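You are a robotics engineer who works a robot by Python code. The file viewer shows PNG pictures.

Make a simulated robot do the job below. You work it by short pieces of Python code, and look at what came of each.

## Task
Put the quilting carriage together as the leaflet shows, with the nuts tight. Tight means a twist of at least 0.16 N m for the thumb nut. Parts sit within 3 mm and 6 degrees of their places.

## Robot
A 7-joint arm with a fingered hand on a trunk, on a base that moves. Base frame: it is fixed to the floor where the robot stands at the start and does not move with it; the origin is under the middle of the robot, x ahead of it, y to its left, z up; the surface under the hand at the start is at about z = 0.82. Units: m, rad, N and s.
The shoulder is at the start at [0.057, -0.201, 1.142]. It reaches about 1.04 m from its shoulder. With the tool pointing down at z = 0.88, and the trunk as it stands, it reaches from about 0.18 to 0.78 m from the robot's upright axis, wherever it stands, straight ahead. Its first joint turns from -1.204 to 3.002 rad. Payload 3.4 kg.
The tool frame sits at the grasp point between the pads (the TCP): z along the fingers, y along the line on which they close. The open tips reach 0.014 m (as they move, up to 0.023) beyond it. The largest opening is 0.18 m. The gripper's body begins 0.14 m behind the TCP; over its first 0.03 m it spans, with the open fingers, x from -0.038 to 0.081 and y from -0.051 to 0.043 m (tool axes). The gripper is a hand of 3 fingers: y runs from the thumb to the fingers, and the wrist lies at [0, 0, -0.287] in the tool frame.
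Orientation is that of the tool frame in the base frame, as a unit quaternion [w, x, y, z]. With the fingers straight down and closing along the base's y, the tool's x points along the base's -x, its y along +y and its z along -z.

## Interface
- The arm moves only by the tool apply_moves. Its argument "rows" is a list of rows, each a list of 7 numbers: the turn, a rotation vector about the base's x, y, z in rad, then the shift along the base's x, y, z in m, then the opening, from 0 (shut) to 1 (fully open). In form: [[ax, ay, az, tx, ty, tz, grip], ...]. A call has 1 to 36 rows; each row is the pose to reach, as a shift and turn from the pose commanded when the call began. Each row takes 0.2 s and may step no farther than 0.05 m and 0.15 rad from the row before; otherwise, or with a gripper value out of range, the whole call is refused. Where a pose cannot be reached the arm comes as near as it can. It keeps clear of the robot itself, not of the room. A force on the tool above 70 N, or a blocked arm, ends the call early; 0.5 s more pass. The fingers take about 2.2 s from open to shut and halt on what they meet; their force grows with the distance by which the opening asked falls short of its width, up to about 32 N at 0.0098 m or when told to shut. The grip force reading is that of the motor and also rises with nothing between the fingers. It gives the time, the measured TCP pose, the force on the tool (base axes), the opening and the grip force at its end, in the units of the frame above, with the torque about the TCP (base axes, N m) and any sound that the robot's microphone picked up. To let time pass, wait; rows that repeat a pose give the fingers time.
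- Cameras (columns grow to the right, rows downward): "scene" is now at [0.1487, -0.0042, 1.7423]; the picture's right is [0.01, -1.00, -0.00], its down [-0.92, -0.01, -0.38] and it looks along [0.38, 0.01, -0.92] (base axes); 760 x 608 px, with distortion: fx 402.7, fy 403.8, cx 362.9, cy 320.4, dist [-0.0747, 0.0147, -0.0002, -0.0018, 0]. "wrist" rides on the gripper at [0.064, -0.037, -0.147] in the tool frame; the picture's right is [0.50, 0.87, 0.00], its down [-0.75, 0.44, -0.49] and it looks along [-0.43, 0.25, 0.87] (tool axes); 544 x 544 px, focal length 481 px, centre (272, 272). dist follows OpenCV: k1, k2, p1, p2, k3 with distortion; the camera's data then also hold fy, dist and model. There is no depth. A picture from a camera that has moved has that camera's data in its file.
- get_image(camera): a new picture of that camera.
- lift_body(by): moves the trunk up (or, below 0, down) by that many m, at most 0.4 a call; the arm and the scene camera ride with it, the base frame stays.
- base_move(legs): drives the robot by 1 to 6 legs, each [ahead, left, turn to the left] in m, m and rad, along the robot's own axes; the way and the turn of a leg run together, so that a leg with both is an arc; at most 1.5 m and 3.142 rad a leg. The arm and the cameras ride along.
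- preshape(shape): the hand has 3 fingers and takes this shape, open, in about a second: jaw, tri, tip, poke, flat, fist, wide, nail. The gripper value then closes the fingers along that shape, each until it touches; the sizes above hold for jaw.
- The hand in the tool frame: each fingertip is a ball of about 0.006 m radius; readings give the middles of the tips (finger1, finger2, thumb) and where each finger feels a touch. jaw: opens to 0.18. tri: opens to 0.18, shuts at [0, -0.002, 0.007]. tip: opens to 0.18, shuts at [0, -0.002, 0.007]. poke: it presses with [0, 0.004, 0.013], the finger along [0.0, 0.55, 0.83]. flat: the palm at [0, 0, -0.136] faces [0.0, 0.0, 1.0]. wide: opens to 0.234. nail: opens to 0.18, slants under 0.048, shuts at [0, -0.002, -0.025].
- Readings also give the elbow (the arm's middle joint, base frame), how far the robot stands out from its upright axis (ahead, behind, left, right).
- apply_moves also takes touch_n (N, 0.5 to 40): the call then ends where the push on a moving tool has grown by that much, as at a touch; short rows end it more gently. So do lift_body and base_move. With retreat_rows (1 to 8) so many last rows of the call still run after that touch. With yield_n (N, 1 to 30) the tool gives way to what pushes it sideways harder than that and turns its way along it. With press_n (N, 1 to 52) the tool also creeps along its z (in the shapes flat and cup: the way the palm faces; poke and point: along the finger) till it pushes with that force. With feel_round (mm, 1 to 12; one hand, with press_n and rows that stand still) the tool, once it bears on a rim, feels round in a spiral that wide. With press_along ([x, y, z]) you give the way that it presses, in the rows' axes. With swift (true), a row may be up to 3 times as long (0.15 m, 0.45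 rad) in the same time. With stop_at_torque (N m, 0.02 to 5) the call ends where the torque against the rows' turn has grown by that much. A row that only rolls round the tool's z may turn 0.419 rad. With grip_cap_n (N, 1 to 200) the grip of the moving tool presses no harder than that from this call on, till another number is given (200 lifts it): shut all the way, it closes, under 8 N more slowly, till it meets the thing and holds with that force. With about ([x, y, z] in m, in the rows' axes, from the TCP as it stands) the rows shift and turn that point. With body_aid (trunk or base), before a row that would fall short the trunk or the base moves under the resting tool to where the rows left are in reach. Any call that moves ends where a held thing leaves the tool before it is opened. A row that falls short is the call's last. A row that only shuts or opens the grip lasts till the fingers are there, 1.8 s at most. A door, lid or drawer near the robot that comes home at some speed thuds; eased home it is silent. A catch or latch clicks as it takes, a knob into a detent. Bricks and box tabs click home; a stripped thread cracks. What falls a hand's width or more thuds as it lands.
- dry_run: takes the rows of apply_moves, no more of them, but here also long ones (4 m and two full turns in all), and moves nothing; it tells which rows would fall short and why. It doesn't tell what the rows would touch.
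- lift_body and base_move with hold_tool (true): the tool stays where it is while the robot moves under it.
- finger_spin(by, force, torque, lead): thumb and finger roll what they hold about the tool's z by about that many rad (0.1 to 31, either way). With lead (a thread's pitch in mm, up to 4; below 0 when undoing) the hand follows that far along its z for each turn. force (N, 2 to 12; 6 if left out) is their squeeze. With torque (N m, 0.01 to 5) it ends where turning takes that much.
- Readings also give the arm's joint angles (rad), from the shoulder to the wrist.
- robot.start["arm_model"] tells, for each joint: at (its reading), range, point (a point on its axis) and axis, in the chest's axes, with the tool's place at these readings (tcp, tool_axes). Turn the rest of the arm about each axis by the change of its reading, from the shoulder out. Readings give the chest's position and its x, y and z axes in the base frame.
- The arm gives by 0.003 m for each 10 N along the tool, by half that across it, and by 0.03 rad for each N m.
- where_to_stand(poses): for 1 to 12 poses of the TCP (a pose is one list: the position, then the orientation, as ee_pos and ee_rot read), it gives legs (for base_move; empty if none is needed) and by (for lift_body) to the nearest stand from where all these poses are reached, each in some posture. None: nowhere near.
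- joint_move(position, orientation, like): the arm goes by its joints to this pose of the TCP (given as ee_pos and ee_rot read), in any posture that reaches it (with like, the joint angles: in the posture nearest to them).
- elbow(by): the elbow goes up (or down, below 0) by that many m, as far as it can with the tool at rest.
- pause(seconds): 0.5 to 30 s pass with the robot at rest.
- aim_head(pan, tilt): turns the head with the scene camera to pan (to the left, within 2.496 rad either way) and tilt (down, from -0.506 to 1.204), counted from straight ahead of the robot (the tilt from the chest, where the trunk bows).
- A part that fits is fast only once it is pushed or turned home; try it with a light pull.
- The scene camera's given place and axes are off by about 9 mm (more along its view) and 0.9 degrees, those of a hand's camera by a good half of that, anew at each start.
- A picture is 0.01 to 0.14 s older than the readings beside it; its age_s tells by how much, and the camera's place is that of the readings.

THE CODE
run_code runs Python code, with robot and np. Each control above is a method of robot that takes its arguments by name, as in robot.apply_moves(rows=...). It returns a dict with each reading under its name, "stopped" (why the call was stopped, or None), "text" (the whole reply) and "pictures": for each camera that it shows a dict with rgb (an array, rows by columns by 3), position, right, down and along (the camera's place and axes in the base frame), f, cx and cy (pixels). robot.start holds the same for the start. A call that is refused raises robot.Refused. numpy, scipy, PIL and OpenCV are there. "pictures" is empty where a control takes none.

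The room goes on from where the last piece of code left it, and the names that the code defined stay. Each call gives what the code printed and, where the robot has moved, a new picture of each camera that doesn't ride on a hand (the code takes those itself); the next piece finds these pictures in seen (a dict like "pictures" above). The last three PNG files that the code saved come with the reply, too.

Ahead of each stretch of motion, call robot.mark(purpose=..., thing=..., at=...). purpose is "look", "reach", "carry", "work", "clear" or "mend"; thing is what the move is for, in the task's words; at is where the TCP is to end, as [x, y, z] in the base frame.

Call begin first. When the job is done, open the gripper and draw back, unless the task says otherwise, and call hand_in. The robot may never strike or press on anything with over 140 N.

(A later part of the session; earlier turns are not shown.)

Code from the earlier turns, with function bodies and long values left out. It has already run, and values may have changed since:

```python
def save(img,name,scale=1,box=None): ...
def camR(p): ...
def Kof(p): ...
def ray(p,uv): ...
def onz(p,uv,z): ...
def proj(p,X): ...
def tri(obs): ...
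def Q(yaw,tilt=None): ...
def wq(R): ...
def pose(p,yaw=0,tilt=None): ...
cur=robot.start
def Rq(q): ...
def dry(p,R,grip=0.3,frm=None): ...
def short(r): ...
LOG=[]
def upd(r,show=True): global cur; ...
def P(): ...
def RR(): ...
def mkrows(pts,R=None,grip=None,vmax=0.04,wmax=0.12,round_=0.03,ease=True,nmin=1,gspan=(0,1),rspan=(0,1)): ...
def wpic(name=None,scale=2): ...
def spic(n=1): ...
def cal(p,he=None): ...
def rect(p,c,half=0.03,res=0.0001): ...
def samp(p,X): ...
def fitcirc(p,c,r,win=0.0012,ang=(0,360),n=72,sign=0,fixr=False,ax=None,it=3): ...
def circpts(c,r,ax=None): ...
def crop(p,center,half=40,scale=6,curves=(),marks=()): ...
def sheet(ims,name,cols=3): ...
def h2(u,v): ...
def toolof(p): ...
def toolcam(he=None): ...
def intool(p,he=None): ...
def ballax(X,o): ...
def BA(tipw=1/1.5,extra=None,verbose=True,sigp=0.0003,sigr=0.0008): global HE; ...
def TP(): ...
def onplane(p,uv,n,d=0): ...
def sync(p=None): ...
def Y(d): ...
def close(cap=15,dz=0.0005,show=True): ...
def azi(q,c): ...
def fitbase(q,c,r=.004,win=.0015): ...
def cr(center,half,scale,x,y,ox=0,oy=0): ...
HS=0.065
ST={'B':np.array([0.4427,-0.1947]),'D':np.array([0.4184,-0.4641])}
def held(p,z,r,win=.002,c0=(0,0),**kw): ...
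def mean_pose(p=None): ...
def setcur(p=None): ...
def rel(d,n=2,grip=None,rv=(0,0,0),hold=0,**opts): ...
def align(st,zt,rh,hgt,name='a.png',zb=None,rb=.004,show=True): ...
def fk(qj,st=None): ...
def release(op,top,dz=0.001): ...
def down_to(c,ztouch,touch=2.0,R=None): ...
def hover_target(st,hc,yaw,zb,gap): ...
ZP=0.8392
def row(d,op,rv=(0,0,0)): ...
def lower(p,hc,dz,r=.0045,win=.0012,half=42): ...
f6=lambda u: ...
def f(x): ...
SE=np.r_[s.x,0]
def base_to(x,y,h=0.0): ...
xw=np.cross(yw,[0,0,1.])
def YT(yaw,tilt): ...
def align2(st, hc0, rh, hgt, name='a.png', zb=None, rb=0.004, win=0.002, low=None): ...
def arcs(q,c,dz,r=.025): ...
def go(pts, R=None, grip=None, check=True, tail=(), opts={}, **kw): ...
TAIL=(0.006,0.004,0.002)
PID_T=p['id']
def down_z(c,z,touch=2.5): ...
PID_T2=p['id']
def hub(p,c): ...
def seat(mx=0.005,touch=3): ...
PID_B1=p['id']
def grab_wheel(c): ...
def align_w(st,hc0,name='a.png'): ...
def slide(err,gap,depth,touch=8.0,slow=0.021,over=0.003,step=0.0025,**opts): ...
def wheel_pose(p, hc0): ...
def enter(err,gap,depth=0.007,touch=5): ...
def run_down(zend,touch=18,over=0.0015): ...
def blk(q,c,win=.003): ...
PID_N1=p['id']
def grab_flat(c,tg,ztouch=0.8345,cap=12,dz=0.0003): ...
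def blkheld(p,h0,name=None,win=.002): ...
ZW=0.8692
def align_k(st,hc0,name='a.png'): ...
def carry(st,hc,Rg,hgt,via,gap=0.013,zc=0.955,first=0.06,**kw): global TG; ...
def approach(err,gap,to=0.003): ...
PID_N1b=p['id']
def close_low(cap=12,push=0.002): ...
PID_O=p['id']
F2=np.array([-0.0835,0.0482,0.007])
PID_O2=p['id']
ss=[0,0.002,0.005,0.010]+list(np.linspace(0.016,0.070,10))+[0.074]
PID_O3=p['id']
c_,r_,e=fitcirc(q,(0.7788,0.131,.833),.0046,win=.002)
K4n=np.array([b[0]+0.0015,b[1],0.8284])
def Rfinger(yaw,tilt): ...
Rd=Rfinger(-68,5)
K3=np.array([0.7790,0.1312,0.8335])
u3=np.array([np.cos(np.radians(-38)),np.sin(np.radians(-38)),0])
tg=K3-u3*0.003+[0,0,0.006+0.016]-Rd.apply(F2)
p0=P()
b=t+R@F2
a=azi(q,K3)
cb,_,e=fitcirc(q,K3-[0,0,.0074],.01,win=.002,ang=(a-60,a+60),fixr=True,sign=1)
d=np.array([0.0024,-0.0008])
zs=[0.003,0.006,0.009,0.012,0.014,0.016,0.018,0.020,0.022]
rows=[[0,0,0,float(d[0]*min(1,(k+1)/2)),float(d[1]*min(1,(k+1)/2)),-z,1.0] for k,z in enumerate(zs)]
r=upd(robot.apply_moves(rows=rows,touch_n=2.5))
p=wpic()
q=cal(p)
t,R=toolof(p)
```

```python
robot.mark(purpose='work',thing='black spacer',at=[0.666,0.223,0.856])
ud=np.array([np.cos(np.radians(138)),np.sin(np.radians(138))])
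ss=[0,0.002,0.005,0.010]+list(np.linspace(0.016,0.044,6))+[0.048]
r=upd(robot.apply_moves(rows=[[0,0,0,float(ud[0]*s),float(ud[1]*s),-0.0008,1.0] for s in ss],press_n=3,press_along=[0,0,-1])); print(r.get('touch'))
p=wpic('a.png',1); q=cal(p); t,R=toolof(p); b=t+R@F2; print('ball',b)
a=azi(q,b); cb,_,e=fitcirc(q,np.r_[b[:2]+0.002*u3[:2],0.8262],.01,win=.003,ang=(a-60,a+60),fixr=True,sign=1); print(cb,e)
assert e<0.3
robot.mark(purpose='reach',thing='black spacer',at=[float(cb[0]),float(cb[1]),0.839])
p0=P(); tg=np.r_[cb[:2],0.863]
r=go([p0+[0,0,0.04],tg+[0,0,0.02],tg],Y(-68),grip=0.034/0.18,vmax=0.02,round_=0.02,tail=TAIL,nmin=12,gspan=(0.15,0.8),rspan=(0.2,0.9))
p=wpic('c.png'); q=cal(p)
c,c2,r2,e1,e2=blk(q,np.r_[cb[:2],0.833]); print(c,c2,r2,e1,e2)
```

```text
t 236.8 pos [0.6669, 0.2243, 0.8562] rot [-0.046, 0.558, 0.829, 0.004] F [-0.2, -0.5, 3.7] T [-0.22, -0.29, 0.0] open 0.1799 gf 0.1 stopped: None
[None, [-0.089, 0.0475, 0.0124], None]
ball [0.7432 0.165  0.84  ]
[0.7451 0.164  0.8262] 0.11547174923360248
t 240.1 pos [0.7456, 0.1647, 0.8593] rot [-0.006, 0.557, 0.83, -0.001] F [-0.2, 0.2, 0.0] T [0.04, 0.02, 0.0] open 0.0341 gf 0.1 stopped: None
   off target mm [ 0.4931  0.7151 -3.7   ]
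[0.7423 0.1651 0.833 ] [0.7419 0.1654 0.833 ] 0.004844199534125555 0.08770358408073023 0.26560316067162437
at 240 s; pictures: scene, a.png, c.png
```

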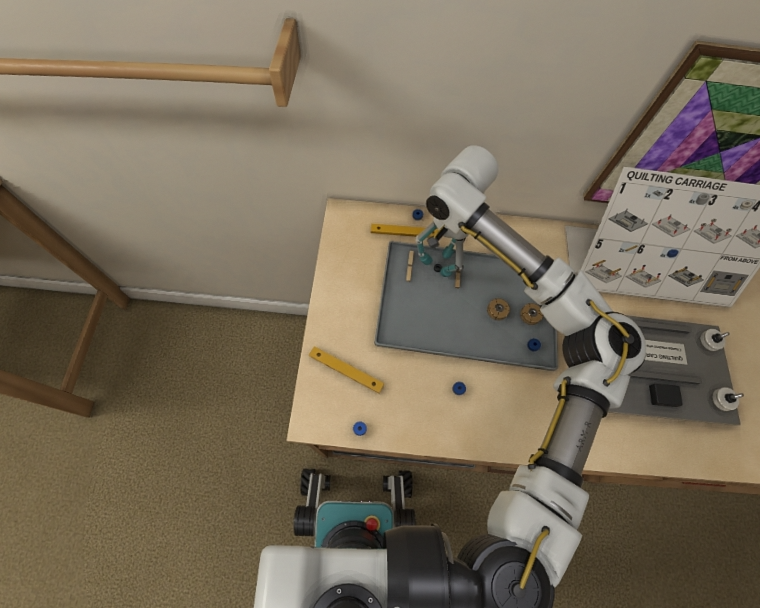

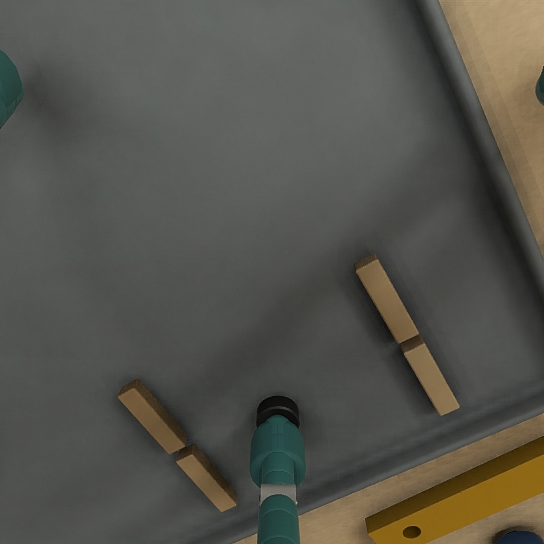

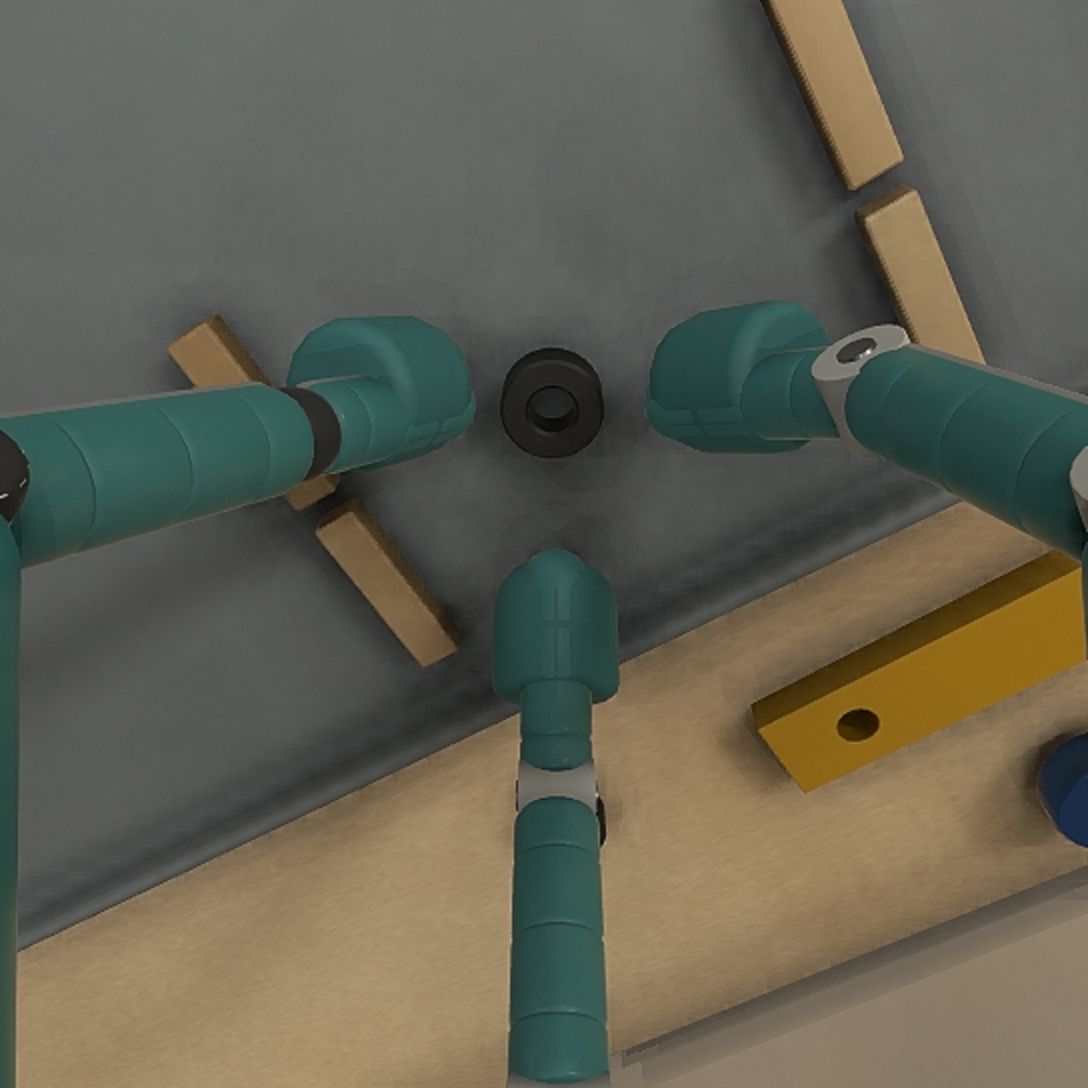

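```python
setcur()
down_to(c[:2],0.8393,R=Y(-68)); close_low(push=0.0015)
p=wpic(); t,R=toolof(p); q=cal(p)
h,hb,e1,e2=blkheld(p,t+R@np.array([0,0,0.0058])); hc=R.T@(h-t); print(hc*1e3,(hb-h)*1e3,e1,e2,mean_pose())
sheet([crop(q,proj(q,h),60,7,[circpts(h,.0045),circpts(hb,.0045),circpts(h,.01)])],'b.png')
setcur()
robot.mark(purpose='carry',thing='black spacer',at=[0.443,-0.195,0.882])
r=carry('B',hc,Y(-67),.0074,[(0.60,0.02,0.945)],zc=0.945)
print(r['fingertips'],r.get('touch'),r['joint angles'])
err,gap=align_k('B',hc,'c.png')
```

```text
t 242.3 pos [0.742, 0.1657, 0.839] rot [0.001, 0.562, 0.827, 0.001] F [-0.2, -0.2, 1.9] T [-0.02, -0.03, -0.02] open 0.0341 gf 0.0 stopped: stopped in row 8: the force on the tool changed by as much as was asked; the commanded pose now lies on the row's line, as far along as the tool got
t 243.7 pos [0.7418, 0.1637, 0.8394] rot [0.002, 0.562, 0.827, 0.001] F [-0.6, -0.1, 1.7] T [0.03, -0.02, 0.03] open 0.0174 gf 3.2 stopped: None
[[0.0125, 0.0078, 0.0067], [-0.0119, 0.008, 0.0063], [-0.0003, -0.0144, 0.007]] [[0.0112, 0.0056, 0.0091], [-0.0089, 0.0059, 0.0088], [0.0015, -0.0105, 0.0078]]
t 244.8 pos [0.7423, 0.1627, 0.8379] rot [0.001, 0.562, 0.827, 0.001] F [0.9, 0.1, 1.7] T [0.03, -0.02, -0.02] open 0.0175 gf 12.5 stopped: None
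[[0.0118, 0.008, 0.0072], [-0.0111, 0.0053, 0.0053], [0.0001, -0.0129, 0.0069]] [[0.0102, 0.0059, 0.0069], [-0.0082, 0.0041, 0.0062], [-0.0004, -0.0085, 0.0059]]
[0.7565 1.1407 5.8033] [-0.3688  0.0948 -6.8   ] 0.07873375902270846 0.006796974368685899 [0.7422 0.1638 0.8377]
t 248.3 pos [0.4407, -0.1947, 0.9318] rot [0.0, 0.551, 0.835, -0.001] F [0.4, -0.8, 0.3] T [0.0, -0.02, -0.02] open 0.0175 gf 11.9 stopped: None
   off target mm [-1.2455  1.1421  1.3967]
[[0.0134, 0.0066, 0.0072], [-0.0114, 0.0068, 0.0064], [0.0001, -0.0129, 0.0069]] [[0.01, 0.004, 0.0063], [-0.0082, 0.0046, 0.0064], [0.0005, -0.0094, 0.0059]] [1.847, 1.703, -1.276, 2.084, 1.744, -1.908, 0.002]
tcp [ 0.4433 -0.196   0.9315] hole [1.0648 1.0658 5.8018] low [-0.1927 -0.1056] 0.12 0.13 hub [ 0.4439 -0.1968  0.869 ] 0.04 gap mm 14.2 err vis [ 0.1273 -2.1767] err map [ 0.2342 -0.6866]
at 248 s; pictures: scene, b.png, c.png
```

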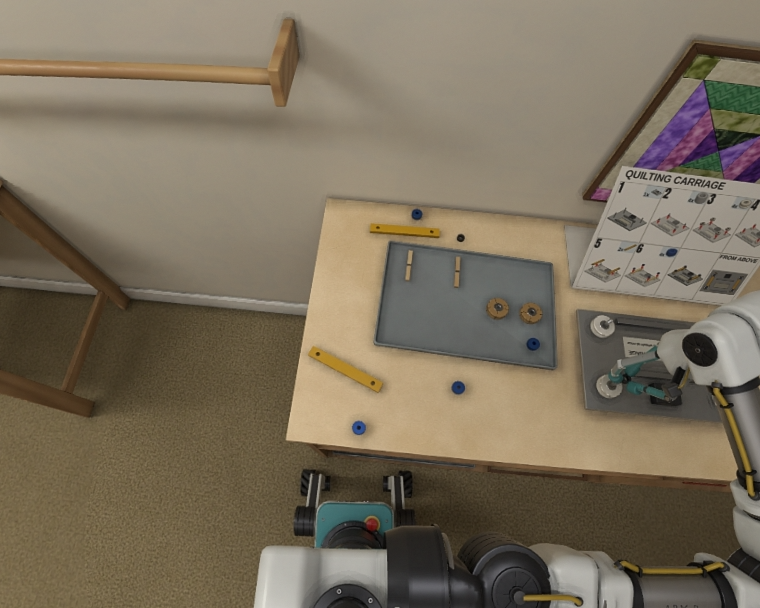

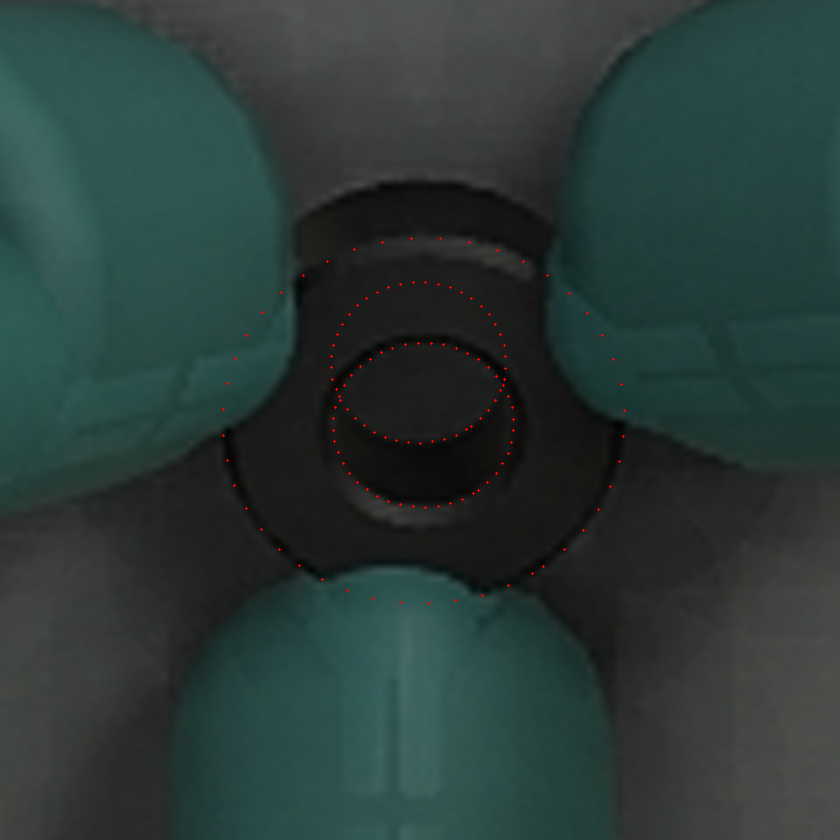

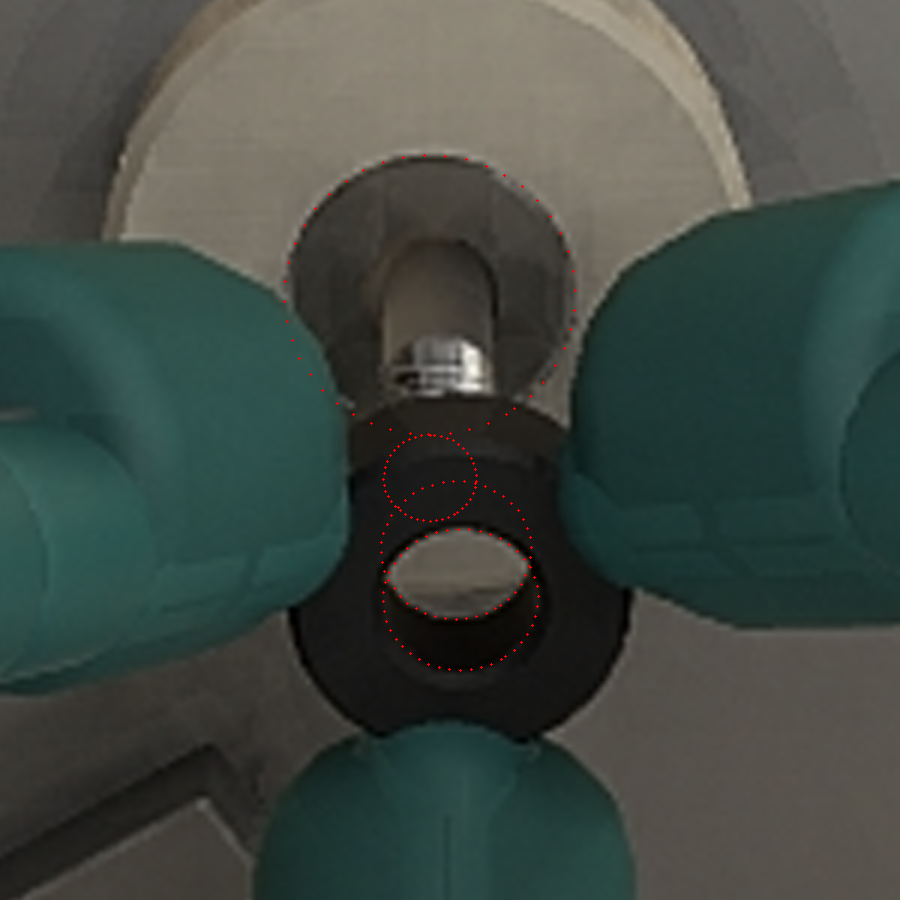

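```python
approach(err+[0.0002,0.0001],gap,to=0.004)
err,gap=align_k('B',hc); err=err+[0.0002,0.0003]
if np.linalg.norm(err)<0.0016:
    d=slide(err,gap,ZP+HS-ZW,touch=7,step=0.002,slow=0.02)
    p=wpic(); sheet([crop(p,(275,250),90,5)],'b.png'); print(cur['fingertips'])
```

```text
t 249.7 pos [0.441, -0.1962, 0.9211] rot [0.0, 0.551, 0.835, -0.001] F [0.1, -0.5, -0.4] T [-0.01, -0.01, 0.0] open 0.0175 gf 11.6 stopped: None
tcp [ 0.4426 -0.1965  0.9234] hole [-1.0132  0.7136  5.8088] low [-1.2389  0.9622] 0.46 0.35 hub [ 0.4429 -0.195   0.8703] 0.13 gap mm 4.8 err vis [-0.1225  1.6979] err map [0.4572 1.844 ]
at 250 s; pictures: scene, a.png
```

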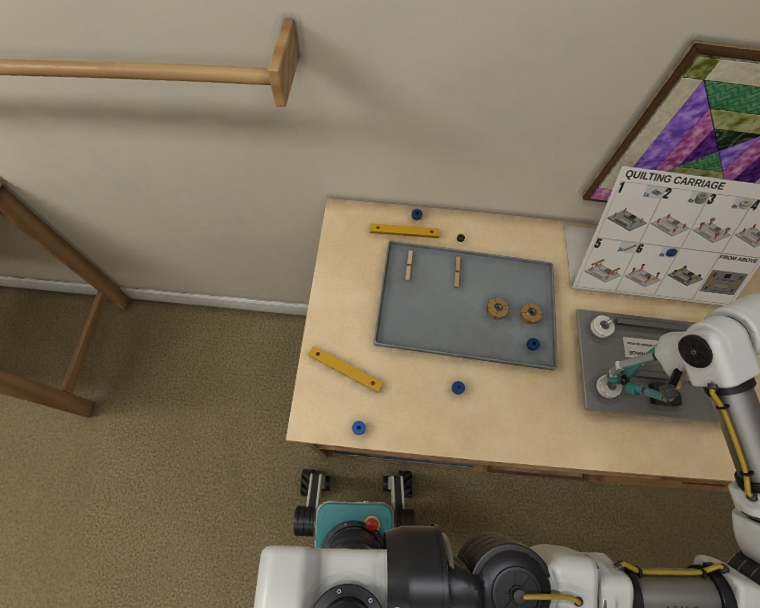

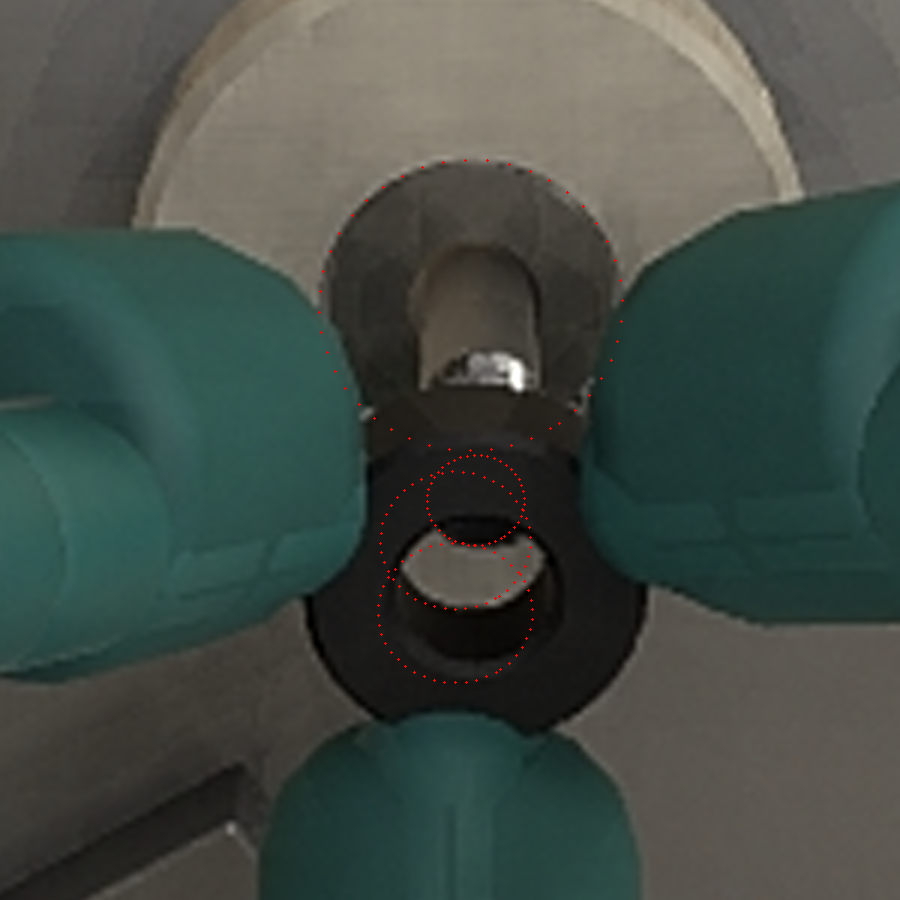

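```python
def align_k2(st,hb0,name='a.png'):
    p=wpic(); q=cal(p); t,R=toolof(p); dz=(mean_pose()-t)[2]
    h0=t+R@hb0; a=azi(q,h0)
    hb,_,e2=fitcirc(q,h0,.0045,win=.0012,ang=(a+128,a+232),n=30,fixr=True,sign=-1)
    c0=np.r_[ST[st],ZW-dz]
    c,r_,e=fitcirc(q,c0,.01095,win=.002,ang=(a-60,a+60),n=40,fixr=True,sign=1)
    part=hb-[0,0,0.0006]
    ev=(c-part)[:2]; em=ST[st]-part[:2]-(mean_pose()-t)[:2]; gap=part[2]+dz-ZP-HS
    print('tcp',t,'low hole',R.T@(hb-t)*1e3,round(e2,2),'hub',c,round(e,2),'gap mm',round(gap*1e3,1),'err vis',ev*1e3,'err map',em*1e3)
    sheet([crop(q,proj(q,part+[0,0,-.015]),75,6,[circpts(c,r_),circpts(hb,.0045),circpts(np.r_[c[:2],ZP+HS-dz],.003)])],name)
    return 0.7*ev+0.3*em,gap
err,gap=align_k2('B',np.array([0.001,0.001,0.0126])); err=err+[0.0002,0.0003]
if np.linalg.norm(err)<0.0016:
    d=slide(err,gap,ZP+HS-ZW,touch=7,step=0.002,slow=0.02)
    p=wpic(); sheet([crop(p,(275,250),90,5)],'b.png'); print(cur['fingertips'])
```

```text
tcp [ 0.4426 -0.1965  0.9234] low hole [ 0.9114  0.7634 12.6004] 0.12 hub [ 0.4429 -0.195   0.8703] 0.12 gap mm 4.8 err vis [-0.0362  0.4073] err map [0.5458 0.5565]
t 254.3 pos [0.4422, -0.1974, 0.8808] rot [0.001, 0.551, 0.835, 0.0] F [0.5, 0.0, 1.2] T [0.03, 0.01, -0.01] open 0.0174 gf 11.4 stopped: stopped in row 18: the force on the tool changed by as much as was asked; the commanded pose now lies on the row's line, as far along as the tool got
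sank mm 41.4 expected 39.8
[[0.0123, 0.0071, 0.0064], [-0.0109, 0.006, 0.0055], [-0.0001, -0.0134, 0.0066]]
at 254 s; pictures: scene, a.png, b.png
```

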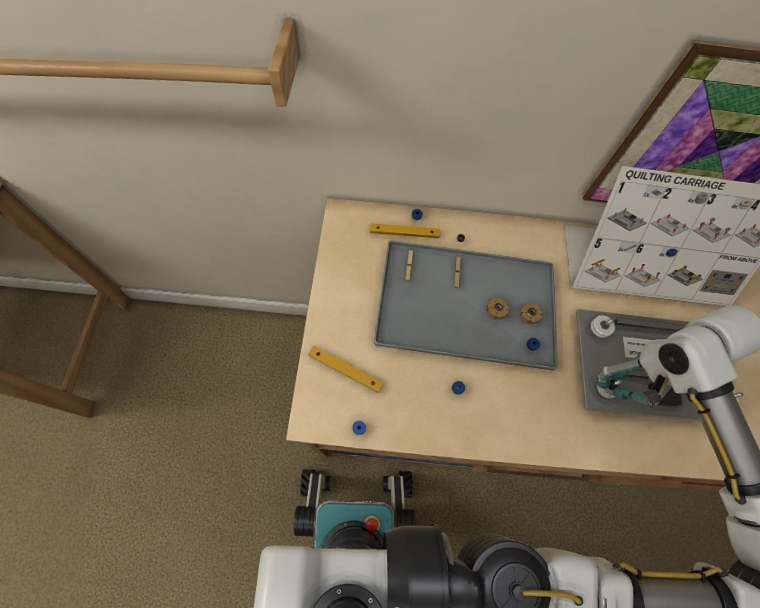

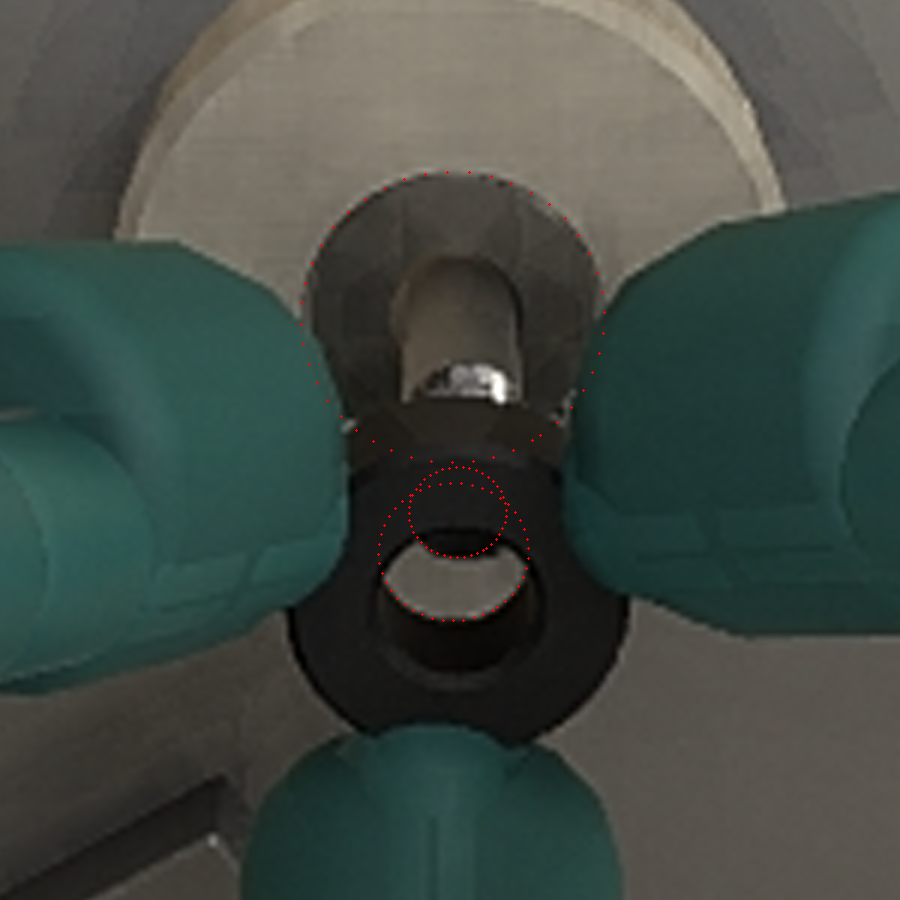

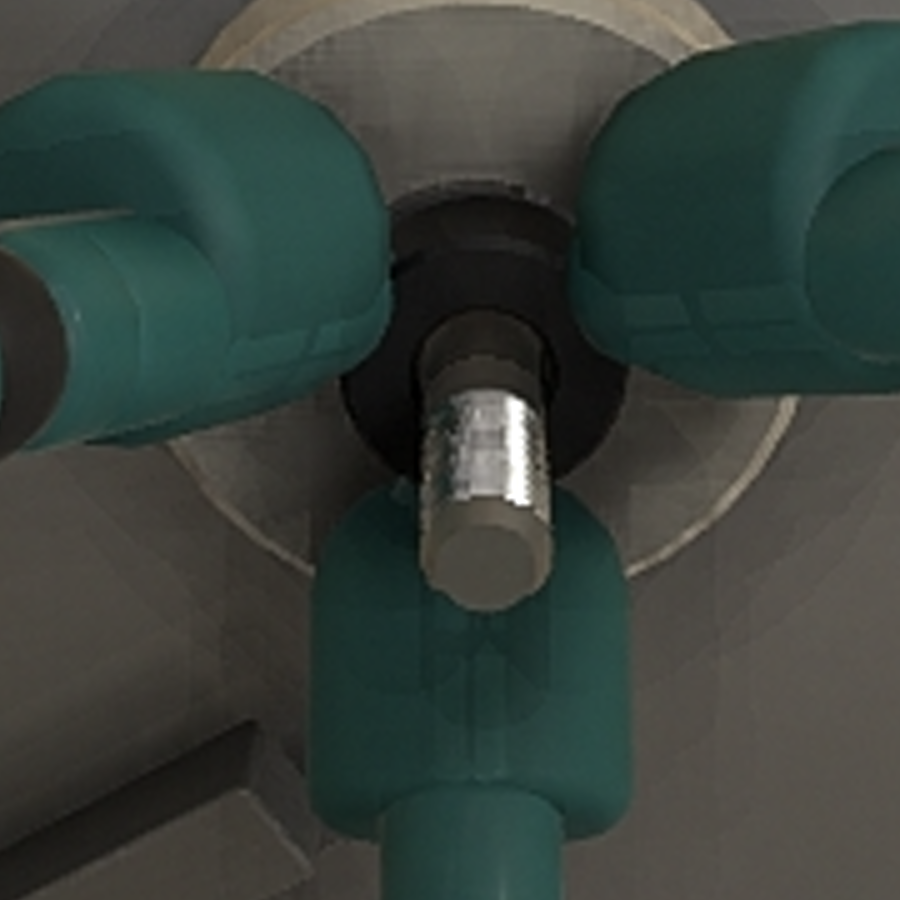

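```python
sc=cal(seen['scene'],SE); print(onz(sc,(460.5,237.5),.829),K4n)
robot.mark(purpose='clear',thing='black spacer',at=[0.442,-0.197,0.94])
release(0.034,None,dz=0.002)
robot.mark(purpose='reach',thing='black spacer',at=[0.838,0.098,0.8345])
p0=P(); tg=np.array([0.838,0.0985,0.858])
r=go([(p0[0],p0[1],0.95),(0.60,-0.05,0.945),(0.825,0.09,0.915),tg],Y(-67),round_=0.03,vmax=0.047,tail=TAIL)
print(r['stands out'])
p=wpic('c.png'); q=cal(p)
c,c2,r2,e1,e2=blk(q,(0.838,0.0985,0.8284)); print(c,c2,r2,e1,e2)
```

```text
[0.8358 0.0977 0.829 ] [0.8376 0.0983 0.8284]
t 255.3 pos [0.4426, -0.1961, 0.8851] rot [0.0, 0.551, 0.835, -0.001] F [0.0, 0.4, -0.7] T [0.01, 0.03, 0.01] open 0.0322 gf 0.0 stopped: None
t 259.6 pos [0.8373, 0.0993, 0.8573] rot [0.0, 0.551, 0.835, -0.001] F [-0.1, 0.9, -1.0] T [-0.03, 0.02, 0.01] open 0.0349 gf 0.1 stopped: None
   off target mm [-0.7  0.8 -0.7]
[0.861, 0.282, 0.267, 0.417]
[0.8349 0.099  0.8284] [0.8349 0.099  0.8284] 0.0045152825391834 0.12344366975775625 0.1555898237970897
at 260 s; pictures: scene, c.png
```

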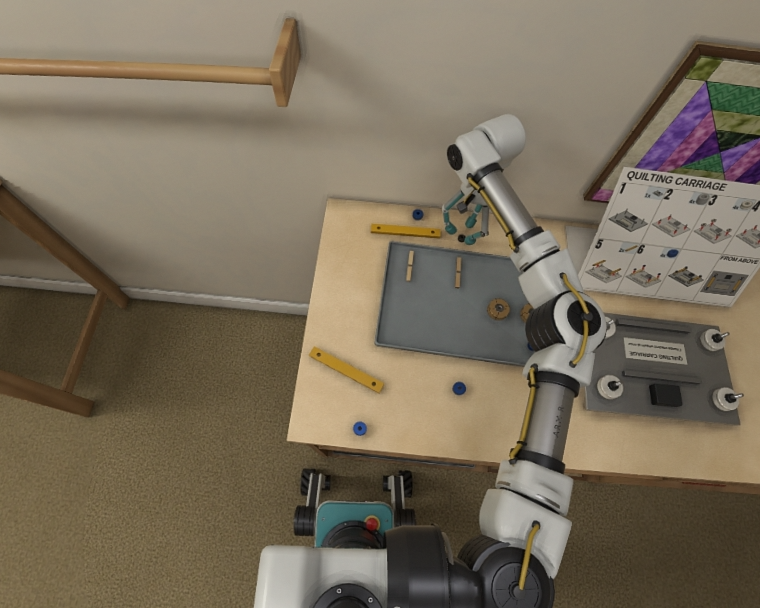

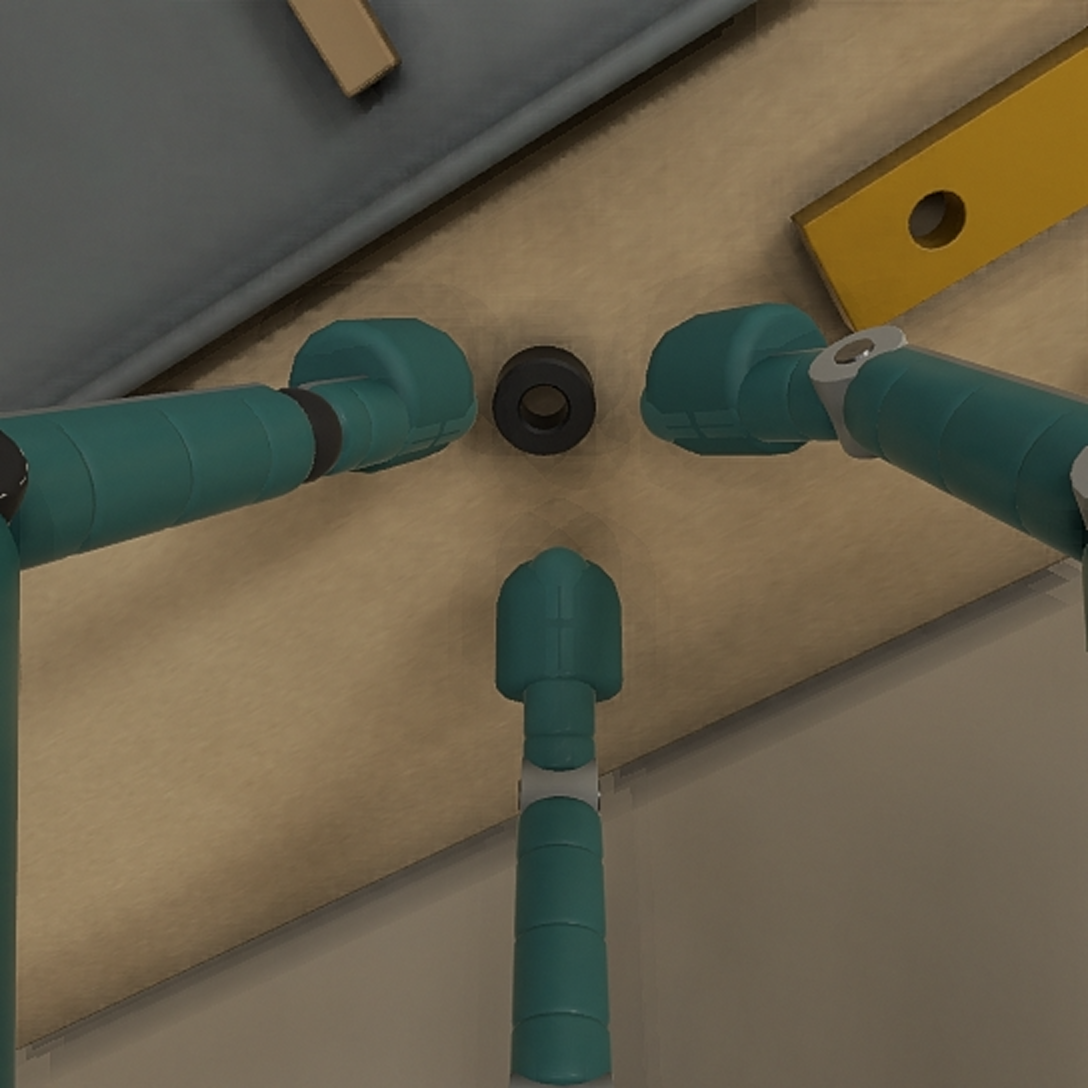

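```python
PID_O4=p['id']
off=mean_pose()[:2]-tg[:2]; down_to(c[:2]+0.6*off,0.8345); close_low(push=0.0015)
p=wpic(); t,R=toolof(p); q=cal(p)
h,hb,e1,e2=blkheld(p,t+R@np.array([0,0,0.0058])); hc=R.T@(h-t); print(hc*1e3,(hb-h)*1e3,e1,e2,mean_pose())
assert max(e1,e2)<0.25 and 0.012<cur['opening']<0.02
setcur()
robot.mark(purpose='carry',thing='black spacer',at=[0.582,-0.207,0.882])
r=carry('A',hc,Y(-67),.0074,[(0.72,0.0,0.945)],zc=0.945)
print(r['fingertips'],r.get('touch'))
err,gap=align_k('A',hc,'c.png')
assert np.linalg.norm(err)<0.005
p=LOG[-1]; t,R=toolof(p); h,hb,e1,e2=blkheld(p,t+R@hc); hbt=R.T@(hb-t)
approach(err,gap,to=0.004)
err,gap=align_k2('A',hbt)
if np.linalg.norm(err)<0.0016:
    d=slide(err,gap,ZP+HS-ZW,touch=7,step=0.002,slow=0.02)
    p=wpic(); sheet([crop(p,(275,250),90,5)],'b.png'); print(cur['fingertips'])
```

```text
t 261.6 pos [0.8337, 0.0982, 0.8357] rot [0.001, 0.551, 0.835, 0.0] F [0.3, 0.0, 2.9] T [0.0, -0.01, -0.01] open 0.0324 gf 0.1 stopped: stopped in row 7: the force on the tool changed by as much as was asked; the commanded pose now lies on the row's line, as far along as the tool got
t 262.9 pos [0.8338, 0.0977, 0.8347] rot [0.001, 0.551, 0.835, 0.0] F [0.7, -0.1, 2.7] T [-0.03, 0.03, 0.0] open 0.0171 gf 3.1 stopped: None
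[[0.0141, 0.0075, 0.0064], [-0.0123, 0.007, 0.0069], [0.0003, -0.0126, 0.0076]] [[0.0109, 0.007, 0.0083], [-0.0095, 0.0062, 0.0084], [0.0006, -0.0111, 0.0098]]
t 263.6 pos [0.834, 0.0975, 0.8346] rot [0.0, 0.551, 0.835, -0.001] F [-0.5, -0.3, 1.2] T [-0.02, -0.03, -0.01] open 0.0159 gf 11.9 stopped: None
[[0.0125, 0.0079, 0.007], [-0.0123, 0.007, 0.0069], [-0.0003, -0.0107, 0.0059]] [[0.0102, 0.0061, 0.0069], [-0.0081, 0.0055, 0.0076], [0.0, -0.0074, 0.007]]
[0.7156 2.5895 5.7983] [-0.4919  0.0932 -6.8   ] 0.07244307893867963 0.08996703524471732 [0.8347 0.0978 0.8343]
t 266.8 pos [0.5782, -0.2082, 0.9303] rot [-0.003, 0.554, 0.832, -0.002] F [0.4, -0.7, 0.3] T [0.02, 0.01, 0.01] open 0.0159 gf 12.2 stopped: None
   off target mm [-1.596   0.9705 -0.0983]
[[0.0125, 0.0079, 0.007], [-0.0109, 0.008, 0.0061], [-0.0003, -0.0107, 0.0059]] [[0.0096, 0.0073, 0.0071], [-0.0079, 0.0061, 0.0069], [-0.0004, -0.0073, 0.005]]
tcp [ 0.5801 -0.2078  0.9304] hole [0.7431 3.0486 5.7958] low [-0.7358 -0.0177] 0.16 0.18 hub [ 0.5829 -0.2086  0.8693] 0.15 gap mm 13.0 err vis [ 0.7383 -2.6895] err map [ 0.6351 -1.3587]
t 268.0 pos [0.5798, -0.2092, 0.9212] rot [0.0, 0.554, 0.833, 0.0] F [0.0, 0.3, 0.1] T [-0.01, -0.06, -0.01] open 0.0156 gf 12.2 stopped: None
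tcp [ 0.5804 -0.2092  0.922 ] low hole [ 0.961   2.4797 12.5994] 0.12 hub [ 0.5822 -0.2085  0.8696] 0.14 gap mm 4.2 err vis [-0.0751 -1.107 ] err map [-0.1255 -0.1373]
t 271.3 pos [0.579, -0.2117, 0.8991] rot [0.001, 0.554, 0.833, 0.0] F [-1.0, 1.8, 0.5] T [0.03, -0.01, 0.0] open 0.0151 gf 12.7 stopped: stopped in row 14: the force on the tool changed by as much as was asked; the commanded pose now lies on the row's line, as far along as the tool got
sank mm 22.5 expected 39.2
[[0.0125, 0.0079, 0.007], [-0.0109, 0.008, 0.0061], [0.0006, -0.0103, 0.0066]]
at 271 s; pictures: scene, c.png, a.png, b.png
```

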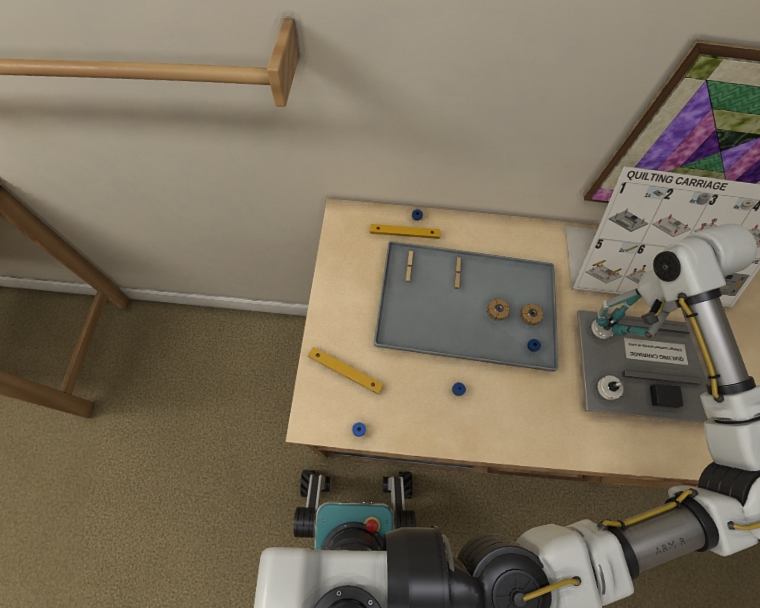

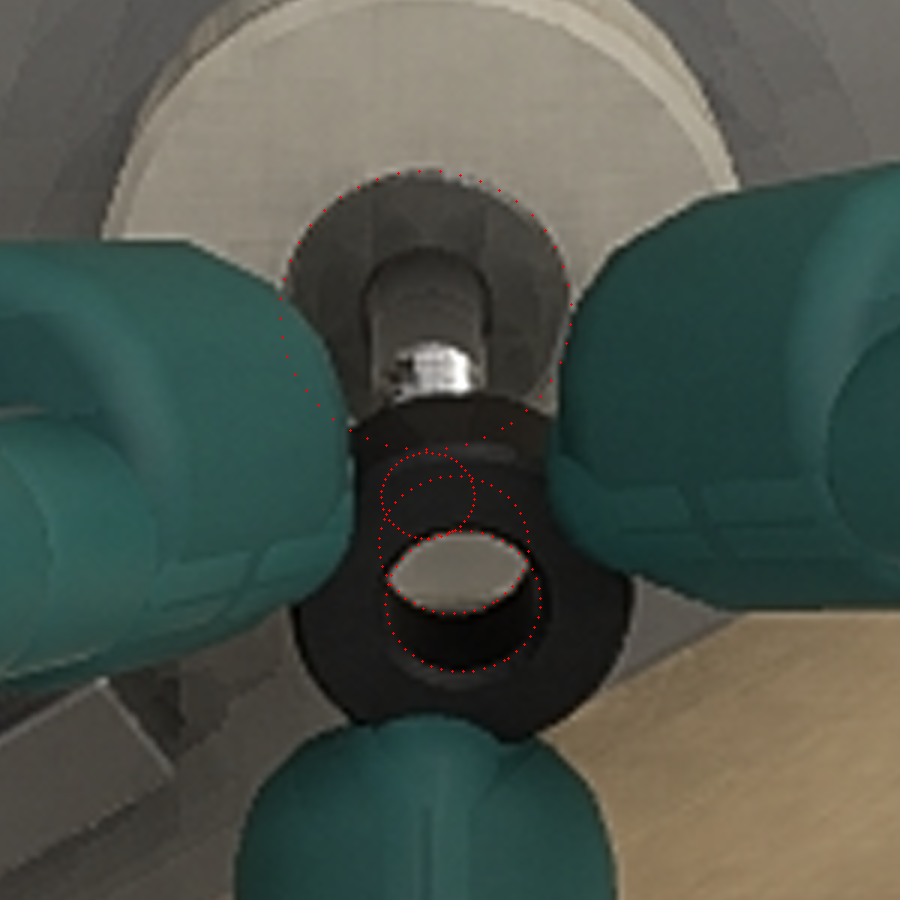

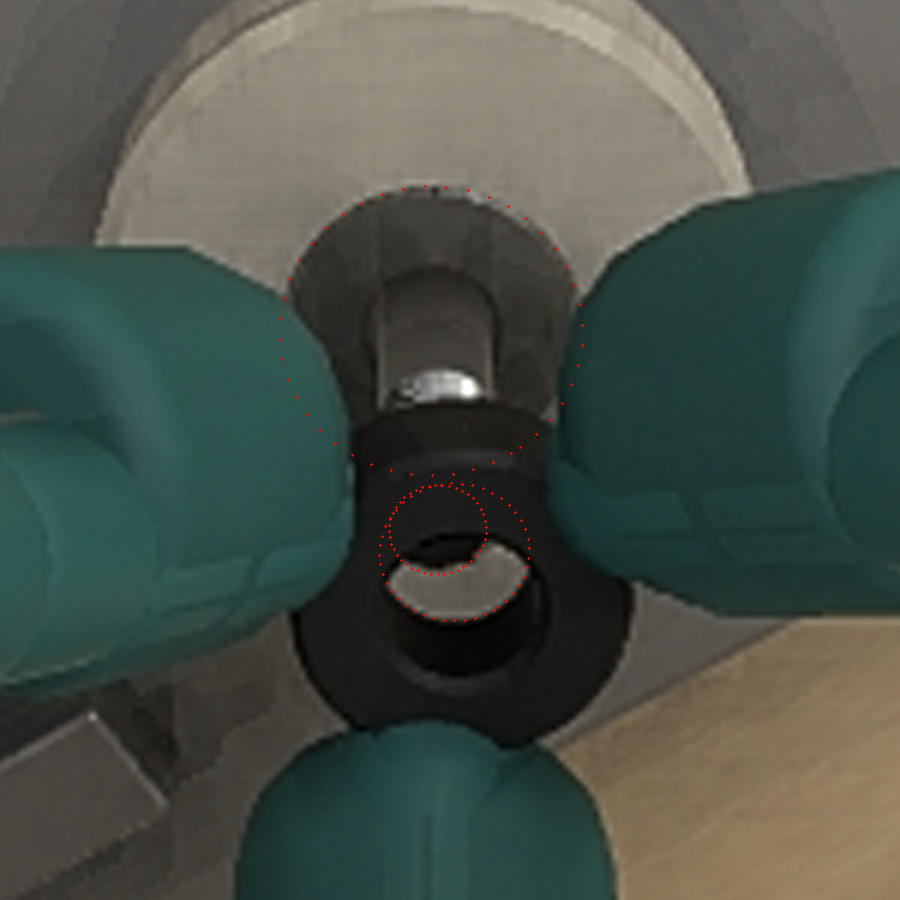

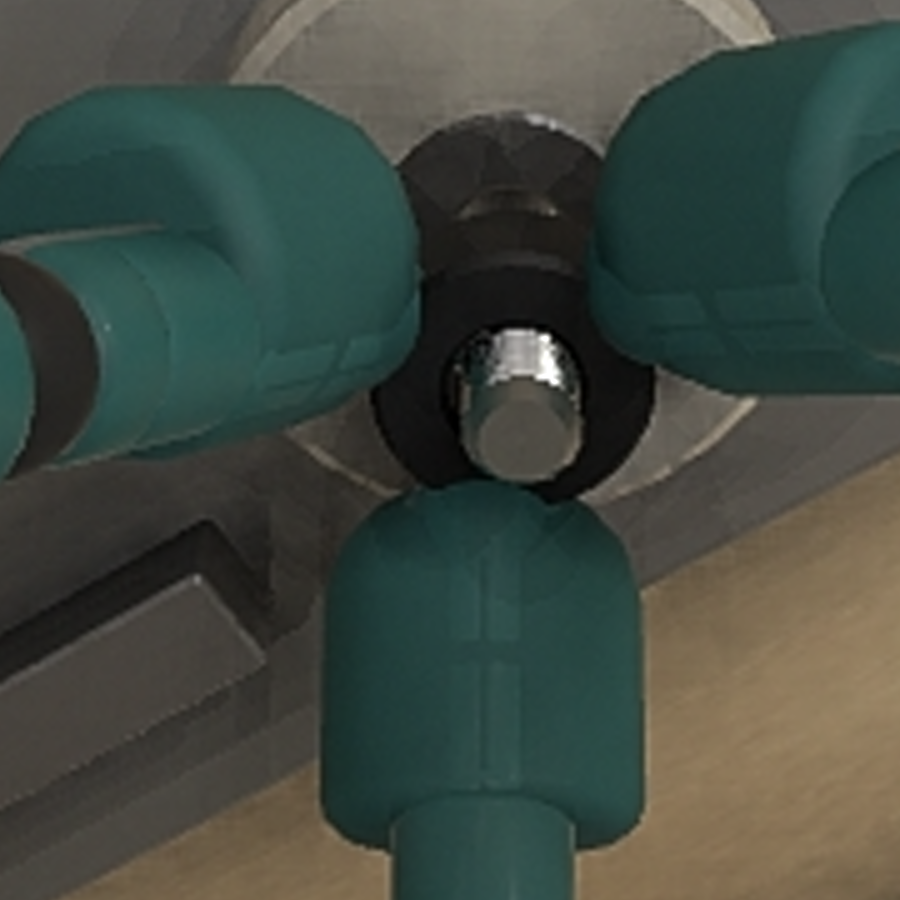

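```python
d=slide(np.array([-0.0003,0.0008]),0,mean_pose()[2]-0.8815,touch=7,slow=0.0)
p=wpic(); sheet([crop(p,(275,250),90,5)],'b.png')
def tri_hole(items,z,r=.0046):
    obs=[]
    for i,uv in items:
        q=cal(LOG[i]); c_,r_,e=fitcirc(q,onz(q,uv,z),r,win=.0015,sign=1); print('  ',i,c_,round(r_*1e3,2),round(e,2)); obs.append((q,proj(q,c_)))
    return tri(obs) if len(obs)>1 else c_
print('b2 right hole',tri_hole([(PID_T,h2(934,724)),(PID_T2,h2(990,816)),(PID_O,h2(761,721)),(PID_O2,h2(913,555)),(PID_O3,h2(889,858)),(PID_O4,h2(937,219))],.830))
print('b2 left hole',tri_hole([(0,h2(666,984))],.830))
print('b1',tri_hole([(PID_B1,h2(345,829))],.830),tri_hole([(PID_B1,h2(885,762))],.830))
print('nu4',tri_hole([(PID_O,h2(870,846)),(PID_O3,h2(1040,1032))],.835,.004))
print('nu1',tri_hole([(PID_N1,h2(1036,703)),(PID_N1b,h2(818,577)),(0,h2(835,357))],.835,.004))
print('nu3',tri_hole([(PID_B1,h2(121,524))],.835,.004))
q=cal(LOG[PID_O3]); print('bar corners',onz(q,[h2(804,818),h2(798,897),h2(1085,813),h2(1085,896)],.830)); 
for z in (.821,.823): print(onz(q,[h2(797,793)],z))
sheet([crop(LOG[PID_O3],h2(860,845),55,8),crop(LOG[PID_N1b],h2(812,562),55,8)],'a.png',2)
```

```text
t 272.8 pos [0.5783, -0.2096, 0.8823] rot [0.001, 0.554, 0.832, 0.001] F [0.8, -0.1, 6.5] T [0.04, -0.03, 0.0] open 0.0155 gf 12.2 stopped: None
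sank mm 16.8 expected 17.6
   30 [0.8467 0.1735 0.83  ] 4.8 0.05
   31 [0.8452 0.1743 0.83  ] 4.77 0.06
   66 [0.8476 0.1751 0.83  ] 4.79 0.08
   67 [0.8472 0.1744 0.83  ] 4.82 0.05
   69 [0.8467 0.1745 0.83  ] 4.81 0.03
   79 [0.8473 0.175  0.83  ] 4.85 0.12
b2 right hole [0.8471 0.1745 0.8297]
   0 [0.8573 0.318  0.83  ] 4.5 0.17
b2 left hole [0.8573 0.318  0.83  ]
   36 [0.4476 0.3181 0.83  ] 4.83 0.08
   36 [0.5105 0.4437 0.83  ] 4.79 0.06
b1 [0.4476 0.3181 0.83  ] [0.5105 0.4437 0.83  ]
   66 [0.9028 0.2138 0.835 ] 4.3 0.05
   69 [0.9026 0.214  0.835 ] 4.37 0.05
nu4 [0.9027 0.2139 0.835 ]
   55 [0.4421 0.1335 0.835 ] 4.37 0.03
   61 [0.4425 0.1321 0.835 ] 4.41 0.17
   0 [0.4399 0.1348 0.835 ] 4.22 0.1
nu1 [0.4394 0.1331 0.8386]
   36 [0.3501 0.3443 0.835 ] 4.4 0.06
nu3 [0.3501 0.3443 0.835 ]
bar corners [[0.833  0.1548 0.83  ]
 [0.8572 0.1541 0.83  ]
 [0.8364 0.2169 0.83  ]
 [0.862  0.2209 0.83  ]]
[0.8336 0.1553 0.821 ]
[0.8318 0.1548 0.823 ]
at 273 s; pictures: scene, b.png, a.png
```

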